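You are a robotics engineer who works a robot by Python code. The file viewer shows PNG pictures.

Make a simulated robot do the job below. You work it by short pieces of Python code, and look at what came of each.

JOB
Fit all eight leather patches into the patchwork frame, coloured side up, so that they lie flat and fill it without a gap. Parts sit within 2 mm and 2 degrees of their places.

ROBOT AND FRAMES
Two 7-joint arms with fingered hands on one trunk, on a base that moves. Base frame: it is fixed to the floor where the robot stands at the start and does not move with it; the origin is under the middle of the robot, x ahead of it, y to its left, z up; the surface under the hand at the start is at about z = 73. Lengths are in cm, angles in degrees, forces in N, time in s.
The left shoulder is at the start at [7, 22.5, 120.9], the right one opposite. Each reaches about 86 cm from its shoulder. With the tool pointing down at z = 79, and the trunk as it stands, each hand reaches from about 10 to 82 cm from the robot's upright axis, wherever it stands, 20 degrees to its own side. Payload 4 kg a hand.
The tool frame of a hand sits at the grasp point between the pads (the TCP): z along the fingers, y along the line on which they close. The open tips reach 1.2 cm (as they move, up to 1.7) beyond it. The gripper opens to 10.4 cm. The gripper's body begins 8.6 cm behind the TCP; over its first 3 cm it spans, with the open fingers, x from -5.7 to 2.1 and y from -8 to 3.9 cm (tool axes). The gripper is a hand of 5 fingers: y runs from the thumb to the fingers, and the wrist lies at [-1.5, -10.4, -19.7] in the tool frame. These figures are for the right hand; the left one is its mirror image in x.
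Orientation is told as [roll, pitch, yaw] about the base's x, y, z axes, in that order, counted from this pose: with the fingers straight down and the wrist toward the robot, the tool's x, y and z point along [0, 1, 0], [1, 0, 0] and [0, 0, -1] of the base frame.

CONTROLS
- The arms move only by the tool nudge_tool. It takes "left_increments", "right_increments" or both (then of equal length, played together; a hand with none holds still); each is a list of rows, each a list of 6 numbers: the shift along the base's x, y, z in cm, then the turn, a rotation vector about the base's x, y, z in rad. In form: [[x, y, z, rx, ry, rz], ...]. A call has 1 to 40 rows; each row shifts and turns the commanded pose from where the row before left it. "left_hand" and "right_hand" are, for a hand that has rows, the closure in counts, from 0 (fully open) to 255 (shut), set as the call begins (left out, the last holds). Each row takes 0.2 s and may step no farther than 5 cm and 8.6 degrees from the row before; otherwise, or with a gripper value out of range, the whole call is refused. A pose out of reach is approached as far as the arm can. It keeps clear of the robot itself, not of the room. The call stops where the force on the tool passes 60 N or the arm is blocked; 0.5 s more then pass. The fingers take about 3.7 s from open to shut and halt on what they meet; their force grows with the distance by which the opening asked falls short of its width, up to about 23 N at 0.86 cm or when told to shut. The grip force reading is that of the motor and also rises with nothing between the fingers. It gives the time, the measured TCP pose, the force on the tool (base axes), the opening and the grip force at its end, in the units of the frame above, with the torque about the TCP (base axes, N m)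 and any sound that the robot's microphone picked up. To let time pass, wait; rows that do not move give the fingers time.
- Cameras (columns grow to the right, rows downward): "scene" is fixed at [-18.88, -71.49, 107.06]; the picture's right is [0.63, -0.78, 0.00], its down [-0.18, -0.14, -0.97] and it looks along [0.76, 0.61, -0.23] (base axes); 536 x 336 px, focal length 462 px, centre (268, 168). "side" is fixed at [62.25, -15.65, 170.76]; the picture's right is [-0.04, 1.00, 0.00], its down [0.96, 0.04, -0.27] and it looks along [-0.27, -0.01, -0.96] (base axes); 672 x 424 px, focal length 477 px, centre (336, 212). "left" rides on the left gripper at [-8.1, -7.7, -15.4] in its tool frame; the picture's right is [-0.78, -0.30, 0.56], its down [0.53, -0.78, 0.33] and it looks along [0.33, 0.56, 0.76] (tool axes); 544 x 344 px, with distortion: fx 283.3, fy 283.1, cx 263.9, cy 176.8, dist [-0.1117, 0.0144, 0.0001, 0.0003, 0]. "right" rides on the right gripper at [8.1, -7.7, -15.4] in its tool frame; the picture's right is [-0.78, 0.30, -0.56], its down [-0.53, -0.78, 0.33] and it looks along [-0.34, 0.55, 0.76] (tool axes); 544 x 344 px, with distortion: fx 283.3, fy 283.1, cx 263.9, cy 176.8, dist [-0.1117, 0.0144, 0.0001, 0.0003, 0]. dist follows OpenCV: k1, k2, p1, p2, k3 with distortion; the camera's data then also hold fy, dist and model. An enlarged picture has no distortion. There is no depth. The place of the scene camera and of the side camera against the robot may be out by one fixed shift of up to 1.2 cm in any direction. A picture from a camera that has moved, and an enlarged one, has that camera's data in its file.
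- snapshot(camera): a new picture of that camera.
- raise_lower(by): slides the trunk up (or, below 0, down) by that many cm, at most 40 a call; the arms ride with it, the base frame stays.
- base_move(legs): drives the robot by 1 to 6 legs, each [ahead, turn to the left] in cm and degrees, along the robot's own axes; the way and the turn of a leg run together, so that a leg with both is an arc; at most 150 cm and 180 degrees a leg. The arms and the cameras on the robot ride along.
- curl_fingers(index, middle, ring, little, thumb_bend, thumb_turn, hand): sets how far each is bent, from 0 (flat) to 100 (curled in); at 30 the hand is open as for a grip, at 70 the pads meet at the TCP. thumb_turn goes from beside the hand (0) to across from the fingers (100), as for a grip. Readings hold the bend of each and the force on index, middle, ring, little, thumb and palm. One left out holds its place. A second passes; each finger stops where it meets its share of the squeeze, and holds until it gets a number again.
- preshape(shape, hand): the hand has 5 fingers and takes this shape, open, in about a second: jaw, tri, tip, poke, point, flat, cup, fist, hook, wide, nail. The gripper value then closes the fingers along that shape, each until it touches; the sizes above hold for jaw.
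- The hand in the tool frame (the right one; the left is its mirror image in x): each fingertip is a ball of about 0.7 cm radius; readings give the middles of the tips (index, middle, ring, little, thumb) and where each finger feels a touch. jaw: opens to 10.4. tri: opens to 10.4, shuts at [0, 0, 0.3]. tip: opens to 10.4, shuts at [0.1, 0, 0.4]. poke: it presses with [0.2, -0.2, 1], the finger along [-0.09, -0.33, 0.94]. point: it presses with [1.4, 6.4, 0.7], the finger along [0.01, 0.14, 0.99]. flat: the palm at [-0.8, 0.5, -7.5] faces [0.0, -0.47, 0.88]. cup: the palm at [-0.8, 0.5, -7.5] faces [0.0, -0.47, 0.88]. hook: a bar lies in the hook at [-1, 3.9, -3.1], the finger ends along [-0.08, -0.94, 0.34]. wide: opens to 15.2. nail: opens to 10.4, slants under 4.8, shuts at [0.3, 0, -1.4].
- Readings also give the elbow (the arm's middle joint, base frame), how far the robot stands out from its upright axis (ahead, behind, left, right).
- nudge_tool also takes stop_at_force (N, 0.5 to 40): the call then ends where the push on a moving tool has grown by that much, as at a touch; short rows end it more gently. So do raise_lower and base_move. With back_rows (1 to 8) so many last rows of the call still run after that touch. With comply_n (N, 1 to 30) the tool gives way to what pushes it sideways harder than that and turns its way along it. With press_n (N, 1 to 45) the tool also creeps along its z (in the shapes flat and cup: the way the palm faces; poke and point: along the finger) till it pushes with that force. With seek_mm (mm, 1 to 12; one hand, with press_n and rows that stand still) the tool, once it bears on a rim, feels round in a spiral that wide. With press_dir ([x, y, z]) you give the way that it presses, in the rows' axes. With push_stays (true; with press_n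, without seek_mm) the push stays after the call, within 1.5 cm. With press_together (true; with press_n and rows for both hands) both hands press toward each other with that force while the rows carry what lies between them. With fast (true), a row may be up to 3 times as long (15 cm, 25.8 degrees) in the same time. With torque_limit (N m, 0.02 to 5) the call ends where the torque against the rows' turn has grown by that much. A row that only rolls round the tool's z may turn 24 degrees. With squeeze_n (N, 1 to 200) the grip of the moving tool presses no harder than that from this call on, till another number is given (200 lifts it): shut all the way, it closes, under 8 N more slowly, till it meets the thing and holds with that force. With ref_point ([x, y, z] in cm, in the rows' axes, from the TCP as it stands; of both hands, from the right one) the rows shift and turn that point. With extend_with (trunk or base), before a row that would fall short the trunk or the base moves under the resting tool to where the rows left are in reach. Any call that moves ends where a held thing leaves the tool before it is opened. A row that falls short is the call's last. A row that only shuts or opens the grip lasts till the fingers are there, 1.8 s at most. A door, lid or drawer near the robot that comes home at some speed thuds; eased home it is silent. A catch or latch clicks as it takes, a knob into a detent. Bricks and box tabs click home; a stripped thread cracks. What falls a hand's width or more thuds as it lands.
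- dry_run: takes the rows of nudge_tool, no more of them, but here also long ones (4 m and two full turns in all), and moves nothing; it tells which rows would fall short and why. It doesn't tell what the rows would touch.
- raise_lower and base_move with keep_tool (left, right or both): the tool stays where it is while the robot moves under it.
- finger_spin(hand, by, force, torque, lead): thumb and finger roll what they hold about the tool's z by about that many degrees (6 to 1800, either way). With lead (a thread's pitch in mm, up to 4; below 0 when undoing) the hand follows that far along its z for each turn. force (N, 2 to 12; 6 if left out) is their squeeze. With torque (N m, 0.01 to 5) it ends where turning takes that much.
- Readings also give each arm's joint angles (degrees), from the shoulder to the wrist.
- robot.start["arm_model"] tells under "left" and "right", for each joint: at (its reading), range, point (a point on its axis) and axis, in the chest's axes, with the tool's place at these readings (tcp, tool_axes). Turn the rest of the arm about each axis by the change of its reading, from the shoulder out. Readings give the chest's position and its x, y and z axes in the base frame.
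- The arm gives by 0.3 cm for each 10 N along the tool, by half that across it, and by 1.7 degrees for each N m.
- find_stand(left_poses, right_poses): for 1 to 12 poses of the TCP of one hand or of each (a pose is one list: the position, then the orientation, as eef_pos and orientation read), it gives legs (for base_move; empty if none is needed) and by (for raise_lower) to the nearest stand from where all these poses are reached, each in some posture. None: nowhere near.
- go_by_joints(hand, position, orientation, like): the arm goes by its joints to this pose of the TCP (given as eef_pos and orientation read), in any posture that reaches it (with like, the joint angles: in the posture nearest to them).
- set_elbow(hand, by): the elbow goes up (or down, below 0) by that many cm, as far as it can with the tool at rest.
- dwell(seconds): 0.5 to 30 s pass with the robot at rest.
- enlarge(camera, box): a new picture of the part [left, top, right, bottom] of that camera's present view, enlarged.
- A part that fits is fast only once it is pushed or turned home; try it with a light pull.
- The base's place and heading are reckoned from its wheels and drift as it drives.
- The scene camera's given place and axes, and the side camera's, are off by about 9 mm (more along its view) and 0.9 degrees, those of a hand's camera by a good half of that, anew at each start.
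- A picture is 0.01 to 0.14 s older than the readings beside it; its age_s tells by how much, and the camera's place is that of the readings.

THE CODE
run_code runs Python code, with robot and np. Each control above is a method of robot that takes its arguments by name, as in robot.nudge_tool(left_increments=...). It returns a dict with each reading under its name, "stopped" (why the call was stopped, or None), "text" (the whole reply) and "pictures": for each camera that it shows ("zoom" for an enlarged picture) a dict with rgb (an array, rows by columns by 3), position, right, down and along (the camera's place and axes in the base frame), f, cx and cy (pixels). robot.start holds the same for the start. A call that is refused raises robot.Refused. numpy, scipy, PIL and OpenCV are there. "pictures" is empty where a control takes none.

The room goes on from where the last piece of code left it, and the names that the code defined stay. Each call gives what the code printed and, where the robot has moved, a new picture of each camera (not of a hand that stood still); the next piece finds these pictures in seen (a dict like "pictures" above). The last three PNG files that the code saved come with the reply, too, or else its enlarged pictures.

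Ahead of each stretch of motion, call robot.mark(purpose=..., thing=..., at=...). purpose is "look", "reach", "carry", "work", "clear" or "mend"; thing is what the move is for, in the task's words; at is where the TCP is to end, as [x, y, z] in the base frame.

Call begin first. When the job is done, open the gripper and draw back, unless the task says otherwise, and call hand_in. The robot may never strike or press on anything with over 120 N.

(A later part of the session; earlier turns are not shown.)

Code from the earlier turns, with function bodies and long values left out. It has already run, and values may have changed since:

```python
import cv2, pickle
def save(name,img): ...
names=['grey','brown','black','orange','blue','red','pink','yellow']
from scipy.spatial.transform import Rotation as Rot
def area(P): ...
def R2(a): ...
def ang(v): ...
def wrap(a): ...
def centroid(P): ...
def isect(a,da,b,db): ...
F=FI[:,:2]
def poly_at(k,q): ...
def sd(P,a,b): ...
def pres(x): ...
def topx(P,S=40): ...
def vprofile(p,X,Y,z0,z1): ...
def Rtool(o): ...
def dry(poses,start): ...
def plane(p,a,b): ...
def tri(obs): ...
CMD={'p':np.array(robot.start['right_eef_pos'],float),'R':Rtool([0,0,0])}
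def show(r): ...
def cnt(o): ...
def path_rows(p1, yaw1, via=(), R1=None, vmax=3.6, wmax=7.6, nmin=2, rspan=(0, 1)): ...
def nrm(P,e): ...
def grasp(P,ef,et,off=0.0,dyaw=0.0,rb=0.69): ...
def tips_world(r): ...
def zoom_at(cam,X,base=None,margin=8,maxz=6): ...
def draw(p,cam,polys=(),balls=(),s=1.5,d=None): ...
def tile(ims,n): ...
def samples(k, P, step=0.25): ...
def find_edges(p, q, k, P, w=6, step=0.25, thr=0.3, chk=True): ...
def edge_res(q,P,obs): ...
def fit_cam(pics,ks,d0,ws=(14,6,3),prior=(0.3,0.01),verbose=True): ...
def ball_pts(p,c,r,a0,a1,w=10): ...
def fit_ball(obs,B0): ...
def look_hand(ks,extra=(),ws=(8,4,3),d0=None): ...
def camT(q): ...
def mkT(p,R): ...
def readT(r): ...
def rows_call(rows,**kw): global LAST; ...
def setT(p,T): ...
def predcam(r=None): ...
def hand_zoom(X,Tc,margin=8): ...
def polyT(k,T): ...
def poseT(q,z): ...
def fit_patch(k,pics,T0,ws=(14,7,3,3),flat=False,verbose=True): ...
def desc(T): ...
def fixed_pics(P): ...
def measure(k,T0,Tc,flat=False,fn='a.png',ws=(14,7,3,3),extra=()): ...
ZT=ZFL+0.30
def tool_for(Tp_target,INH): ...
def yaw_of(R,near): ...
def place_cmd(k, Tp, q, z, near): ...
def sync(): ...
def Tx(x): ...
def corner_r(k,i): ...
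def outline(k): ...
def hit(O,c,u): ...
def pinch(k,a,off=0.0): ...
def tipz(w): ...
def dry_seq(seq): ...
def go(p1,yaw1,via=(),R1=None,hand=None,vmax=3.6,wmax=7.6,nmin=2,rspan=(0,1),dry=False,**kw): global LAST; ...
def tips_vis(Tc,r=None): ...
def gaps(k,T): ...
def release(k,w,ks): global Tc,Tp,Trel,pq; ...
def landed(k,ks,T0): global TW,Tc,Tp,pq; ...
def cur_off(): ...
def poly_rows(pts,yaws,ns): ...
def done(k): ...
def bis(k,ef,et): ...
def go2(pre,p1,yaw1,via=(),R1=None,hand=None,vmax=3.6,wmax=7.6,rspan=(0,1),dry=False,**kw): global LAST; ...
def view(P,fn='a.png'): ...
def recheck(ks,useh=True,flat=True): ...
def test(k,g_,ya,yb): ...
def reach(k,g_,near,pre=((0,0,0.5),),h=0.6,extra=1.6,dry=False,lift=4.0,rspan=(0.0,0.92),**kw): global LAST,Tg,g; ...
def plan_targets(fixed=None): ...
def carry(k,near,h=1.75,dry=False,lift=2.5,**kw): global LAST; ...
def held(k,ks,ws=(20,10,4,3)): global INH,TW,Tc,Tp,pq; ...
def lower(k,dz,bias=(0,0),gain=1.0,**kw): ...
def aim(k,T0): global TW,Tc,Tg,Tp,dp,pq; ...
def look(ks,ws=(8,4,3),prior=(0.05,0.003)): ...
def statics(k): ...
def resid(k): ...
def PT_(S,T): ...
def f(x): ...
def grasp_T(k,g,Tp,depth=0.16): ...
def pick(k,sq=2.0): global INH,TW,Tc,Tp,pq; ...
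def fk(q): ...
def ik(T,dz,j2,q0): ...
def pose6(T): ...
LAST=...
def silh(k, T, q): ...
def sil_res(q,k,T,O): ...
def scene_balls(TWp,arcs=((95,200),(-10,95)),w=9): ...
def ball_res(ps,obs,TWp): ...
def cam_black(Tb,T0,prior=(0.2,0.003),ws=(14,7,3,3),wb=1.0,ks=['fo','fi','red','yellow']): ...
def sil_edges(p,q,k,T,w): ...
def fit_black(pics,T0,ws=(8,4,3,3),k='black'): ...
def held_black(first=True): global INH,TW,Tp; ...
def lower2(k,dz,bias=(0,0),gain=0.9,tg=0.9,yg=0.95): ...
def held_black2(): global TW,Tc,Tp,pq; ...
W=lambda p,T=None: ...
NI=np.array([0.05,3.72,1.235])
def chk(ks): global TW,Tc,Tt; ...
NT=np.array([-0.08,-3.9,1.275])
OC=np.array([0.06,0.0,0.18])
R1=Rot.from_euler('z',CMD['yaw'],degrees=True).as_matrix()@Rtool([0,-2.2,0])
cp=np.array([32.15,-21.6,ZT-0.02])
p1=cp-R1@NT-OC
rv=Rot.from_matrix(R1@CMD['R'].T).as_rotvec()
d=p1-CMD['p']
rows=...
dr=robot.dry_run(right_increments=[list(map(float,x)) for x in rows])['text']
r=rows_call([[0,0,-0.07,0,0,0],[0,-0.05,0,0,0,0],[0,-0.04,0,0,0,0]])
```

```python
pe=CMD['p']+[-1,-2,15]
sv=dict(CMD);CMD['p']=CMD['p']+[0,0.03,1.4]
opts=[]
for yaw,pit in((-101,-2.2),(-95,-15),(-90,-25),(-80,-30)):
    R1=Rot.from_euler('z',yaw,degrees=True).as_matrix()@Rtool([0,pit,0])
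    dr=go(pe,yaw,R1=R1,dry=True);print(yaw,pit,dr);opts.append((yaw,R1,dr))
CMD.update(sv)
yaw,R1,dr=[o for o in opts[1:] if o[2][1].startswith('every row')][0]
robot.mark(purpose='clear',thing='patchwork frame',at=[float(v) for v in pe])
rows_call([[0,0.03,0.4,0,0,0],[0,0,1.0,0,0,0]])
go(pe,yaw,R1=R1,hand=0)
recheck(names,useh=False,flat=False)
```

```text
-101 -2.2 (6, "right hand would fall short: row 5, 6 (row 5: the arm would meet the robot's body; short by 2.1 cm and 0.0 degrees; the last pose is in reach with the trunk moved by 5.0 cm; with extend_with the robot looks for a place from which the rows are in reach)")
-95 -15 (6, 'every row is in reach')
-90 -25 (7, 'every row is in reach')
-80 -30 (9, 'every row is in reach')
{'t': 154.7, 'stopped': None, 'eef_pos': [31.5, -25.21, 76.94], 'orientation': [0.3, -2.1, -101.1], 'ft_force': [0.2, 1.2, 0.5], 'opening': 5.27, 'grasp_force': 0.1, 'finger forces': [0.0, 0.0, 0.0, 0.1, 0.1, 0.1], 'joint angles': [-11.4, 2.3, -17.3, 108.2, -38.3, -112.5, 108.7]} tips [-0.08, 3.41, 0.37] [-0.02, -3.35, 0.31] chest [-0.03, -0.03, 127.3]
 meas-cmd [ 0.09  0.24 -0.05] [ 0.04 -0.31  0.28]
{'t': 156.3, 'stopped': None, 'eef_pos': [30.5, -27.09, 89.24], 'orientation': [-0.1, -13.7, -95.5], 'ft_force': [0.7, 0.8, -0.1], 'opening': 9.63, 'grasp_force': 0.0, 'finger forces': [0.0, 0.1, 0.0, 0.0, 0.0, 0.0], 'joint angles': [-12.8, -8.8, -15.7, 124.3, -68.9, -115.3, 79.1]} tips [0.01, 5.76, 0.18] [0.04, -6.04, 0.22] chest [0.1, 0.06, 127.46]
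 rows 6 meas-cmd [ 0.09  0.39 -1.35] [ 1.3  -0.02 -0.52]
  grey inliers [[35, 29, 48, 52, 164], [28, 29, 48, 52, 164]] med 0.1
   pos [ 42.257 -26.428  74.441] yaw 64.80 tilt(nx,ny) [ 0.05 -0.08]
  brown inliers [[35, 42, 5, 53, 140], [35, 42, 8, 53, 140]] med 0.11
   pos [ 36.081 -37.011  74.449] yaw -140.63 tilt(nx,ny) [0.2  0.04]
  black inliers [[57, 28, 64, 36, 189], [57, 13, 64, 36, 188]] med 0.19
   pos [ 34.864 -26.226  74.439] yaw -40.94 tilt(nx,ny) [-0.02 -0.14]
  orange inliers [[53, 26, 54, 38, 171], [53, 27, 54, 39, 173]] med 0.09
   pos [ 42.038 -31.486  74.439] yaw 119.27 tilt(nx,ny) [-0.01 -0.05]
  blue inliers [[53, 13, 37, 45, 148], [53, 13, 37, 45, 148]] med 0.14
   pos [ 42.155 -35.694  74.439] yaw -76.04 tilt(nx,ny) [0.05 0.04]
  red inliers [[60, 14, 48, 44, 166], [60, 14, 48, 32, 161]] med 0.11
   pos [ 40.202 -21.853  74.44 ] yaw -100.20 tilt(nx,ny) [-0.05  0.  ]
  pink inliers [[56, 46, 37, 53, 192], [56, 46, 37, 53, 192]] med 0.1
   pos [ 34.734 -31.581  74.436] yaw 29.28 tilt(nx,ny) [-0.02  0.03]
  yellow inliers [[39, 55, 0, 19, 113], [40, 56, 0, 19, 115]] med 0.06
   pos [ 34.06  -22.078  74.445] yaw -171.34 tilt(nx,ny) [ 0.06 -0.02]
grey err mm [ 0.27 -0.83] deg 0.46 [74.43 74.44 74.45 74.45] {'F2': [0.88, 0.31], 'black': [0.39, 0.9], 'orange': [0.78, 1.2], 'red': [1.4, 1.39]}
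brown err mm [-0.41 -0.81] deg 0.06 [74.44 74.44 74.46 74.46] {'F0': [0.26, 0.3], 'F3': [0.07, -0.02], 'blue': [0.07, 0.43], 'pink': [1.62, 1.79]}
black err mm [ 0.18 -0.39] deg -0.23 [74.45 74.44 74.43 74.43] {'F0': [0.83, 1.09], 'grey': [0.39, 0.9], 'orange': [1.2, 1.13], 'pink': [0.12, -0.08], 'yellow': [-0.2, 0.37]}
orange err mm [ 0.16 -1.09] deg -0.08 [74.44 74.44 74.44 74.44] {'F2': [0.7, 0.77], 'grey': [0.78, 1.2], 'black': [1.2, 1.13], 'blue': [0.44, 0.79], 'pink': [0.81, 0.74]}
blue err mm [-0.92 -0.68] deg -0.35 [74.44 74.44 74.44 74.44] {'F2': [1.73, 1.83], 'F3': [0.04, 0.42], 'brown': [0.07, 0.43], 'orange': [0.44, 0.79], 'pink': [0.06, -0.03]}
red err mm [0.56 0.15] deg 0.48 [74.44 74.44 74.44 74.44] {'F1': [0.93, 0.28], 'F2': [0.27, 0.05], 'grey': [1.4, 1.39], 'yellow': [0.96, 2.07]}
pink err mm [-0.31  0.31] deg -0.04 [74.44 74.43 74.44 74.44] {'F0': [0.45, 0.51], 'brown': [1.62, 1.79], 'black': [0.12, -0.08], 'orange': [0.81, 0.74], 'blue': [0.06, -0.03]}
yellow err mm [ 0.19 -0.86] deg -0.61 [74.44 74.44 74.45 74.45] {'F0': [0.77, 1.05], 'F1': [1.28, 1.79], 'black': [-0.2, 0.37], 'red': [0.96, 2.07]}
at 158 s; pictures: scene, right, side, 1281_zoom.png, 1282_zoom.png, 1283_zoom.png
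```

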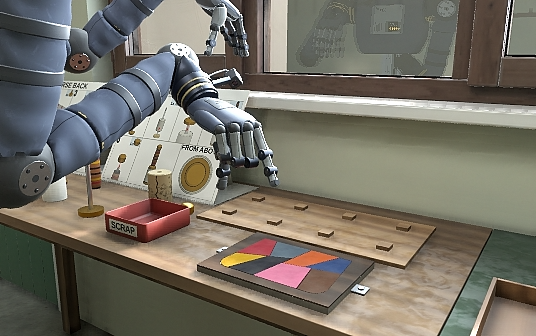

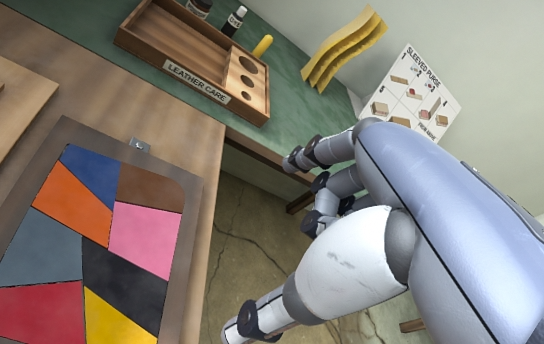

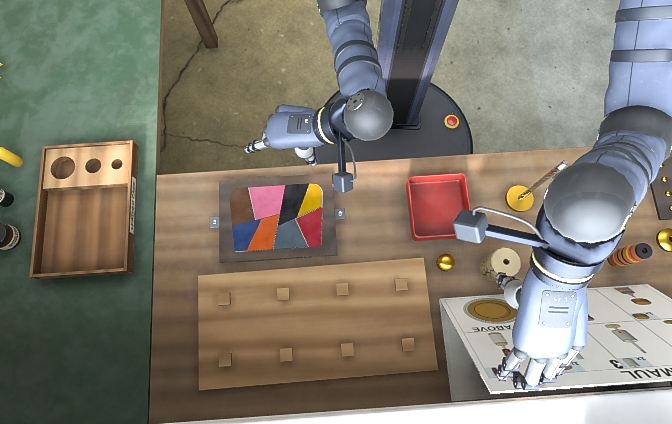

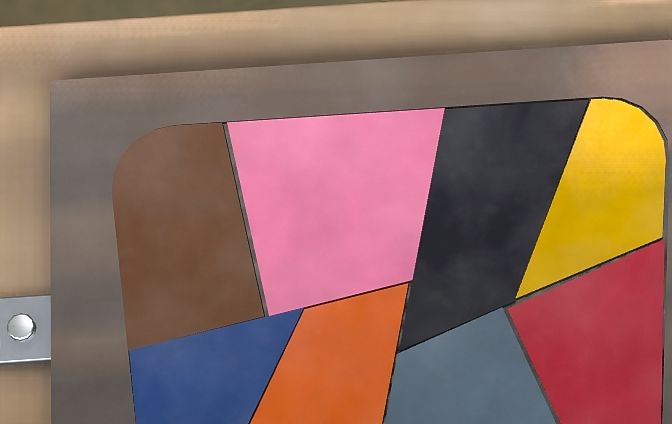

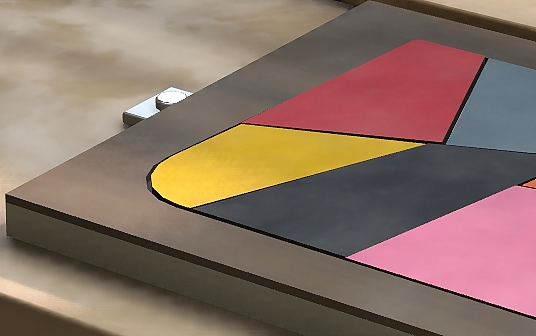

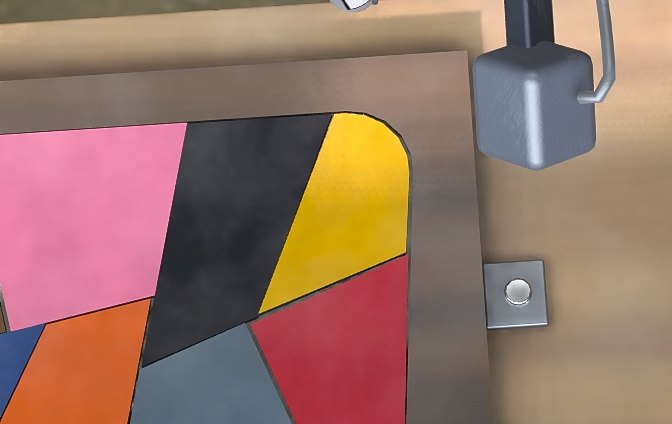

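```python
print(LAST['text'][:1500])
P=np.c_[F,np.full(4,ZT)]
a=zoom_at('side',P)['rgb'];b=zoom_at('scene',P)['rgb']
save('a.png',tile([a,cv2.resize(b,(672,424))],2))
now={c:robot.snapshot(camera=c)['pictures'][c]['rgb'] for c in('side','scene')}
st=robot.start['pictures']
save('b.png',tile([st['side']['rgb'],now['side'],cv2.resize(st['scene']['rgb'],(672,424)),cv2.resize(now['scene'],(672,424))],2))
```

```text
t: 156.3
left_eef_pos: [60.18, 5.2, 108.46]
left_orientation: [-0.1, -0.1, 0.1]
left_ft_force: [0.4, -0.5, 0.3]
left_ft_torque: [0.03, -0.01, -0.02]
left_opening: 10.38
left_grasp_force: 0.1
left_shape: jaw
left_bend: [30.0, 30.0, 30.0, 30.0, 30.0, 97.0]
left_finger forces: [0.1, 0.0, 0.0, 0.0, 0.0, 0.0]
left_fingertips: [[-0.61, 5.74, 0.22], [1.05, 5.92, 0.32], [2.84, 5.95, -0.03], [4.26, 5.76, -1.91], [-0.01, -5.91, 0.2]]
left_joint angles: [52.2, 6.0, -35.6, 96.7, 14.1, -105.4, 37.5]
left_elbow: [34.05, 24.84, 108.62]
right_eef_pos: [30.5, -27.09, 89.24]
right_orientation: [-0.1, -13.7, -95.5]
right_ft_force: [0.7, 0.8, -0.1]
right_ft_torque: [-0.01, -0.05, 0.01]
right_opening: 9.63
right_grasp_force: 0.0
right_shape: tip
right_bend: [31.0, 93.0, 95.0, 96.0, 32.0, 98.0]
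right_finger forces: [0.0, 0.1, 0.0, 0.0, 0.0, 0.0]
right_fingertips: [[0.01, 5.76, 0.18], [-0.81, -0.39, -4.72], [-2.49, -0.71, -5.57], [-3.59, -0.86, -6.17], [0.04, -6.04, 0.22]]
right_joint angles: [-12.8, -8.8, -15.7, 124.3, -68.9, -115.3, 79.1]
right_elbow: [1.75, -16.88, 95.53]
right hand out of reach, approached as far as the arm can: row 6 (row 6: the arm would meet the robot's body; short by 1.0 cm and 1.0 degrees)
right joints allow a turn about the tool's z of: [0.0, -70.0]
trunk travel left (down, up): [-77.0, 17.0]
robot x, y, heading: [0.09, -0.27, 0.3]
stands out: [67.8, 27.0, 31.4, 33.8]
chest position: [0.1, 0.06, 127.46]
chest axes: [[1.0, 0.0, -0.0003], [0.0, 1.0, 0.0002], [0.0003, -0.000
at 160 s; pictures: a.png, b.png
```

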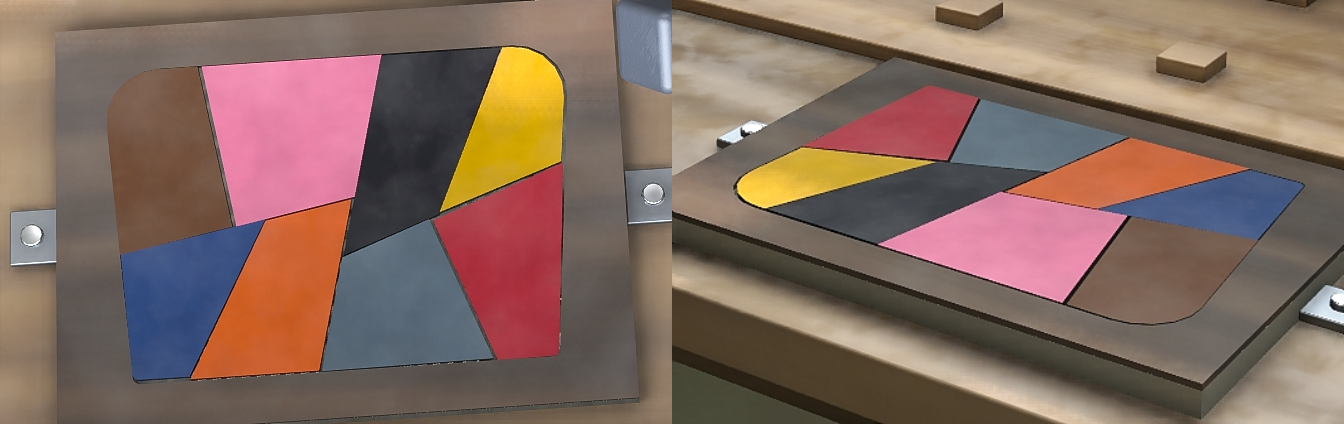

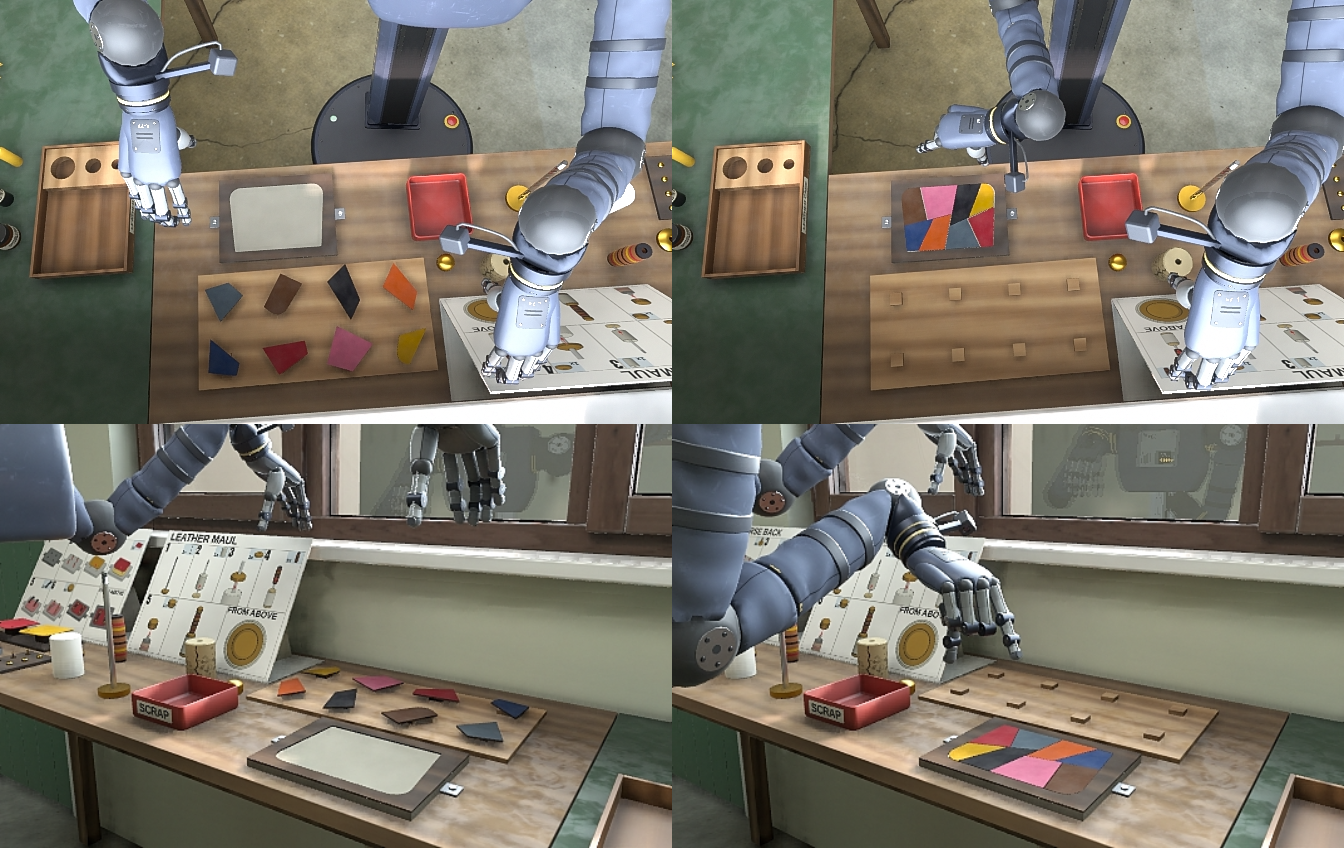

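Request:
hand_in()

```text
Handed in.
```

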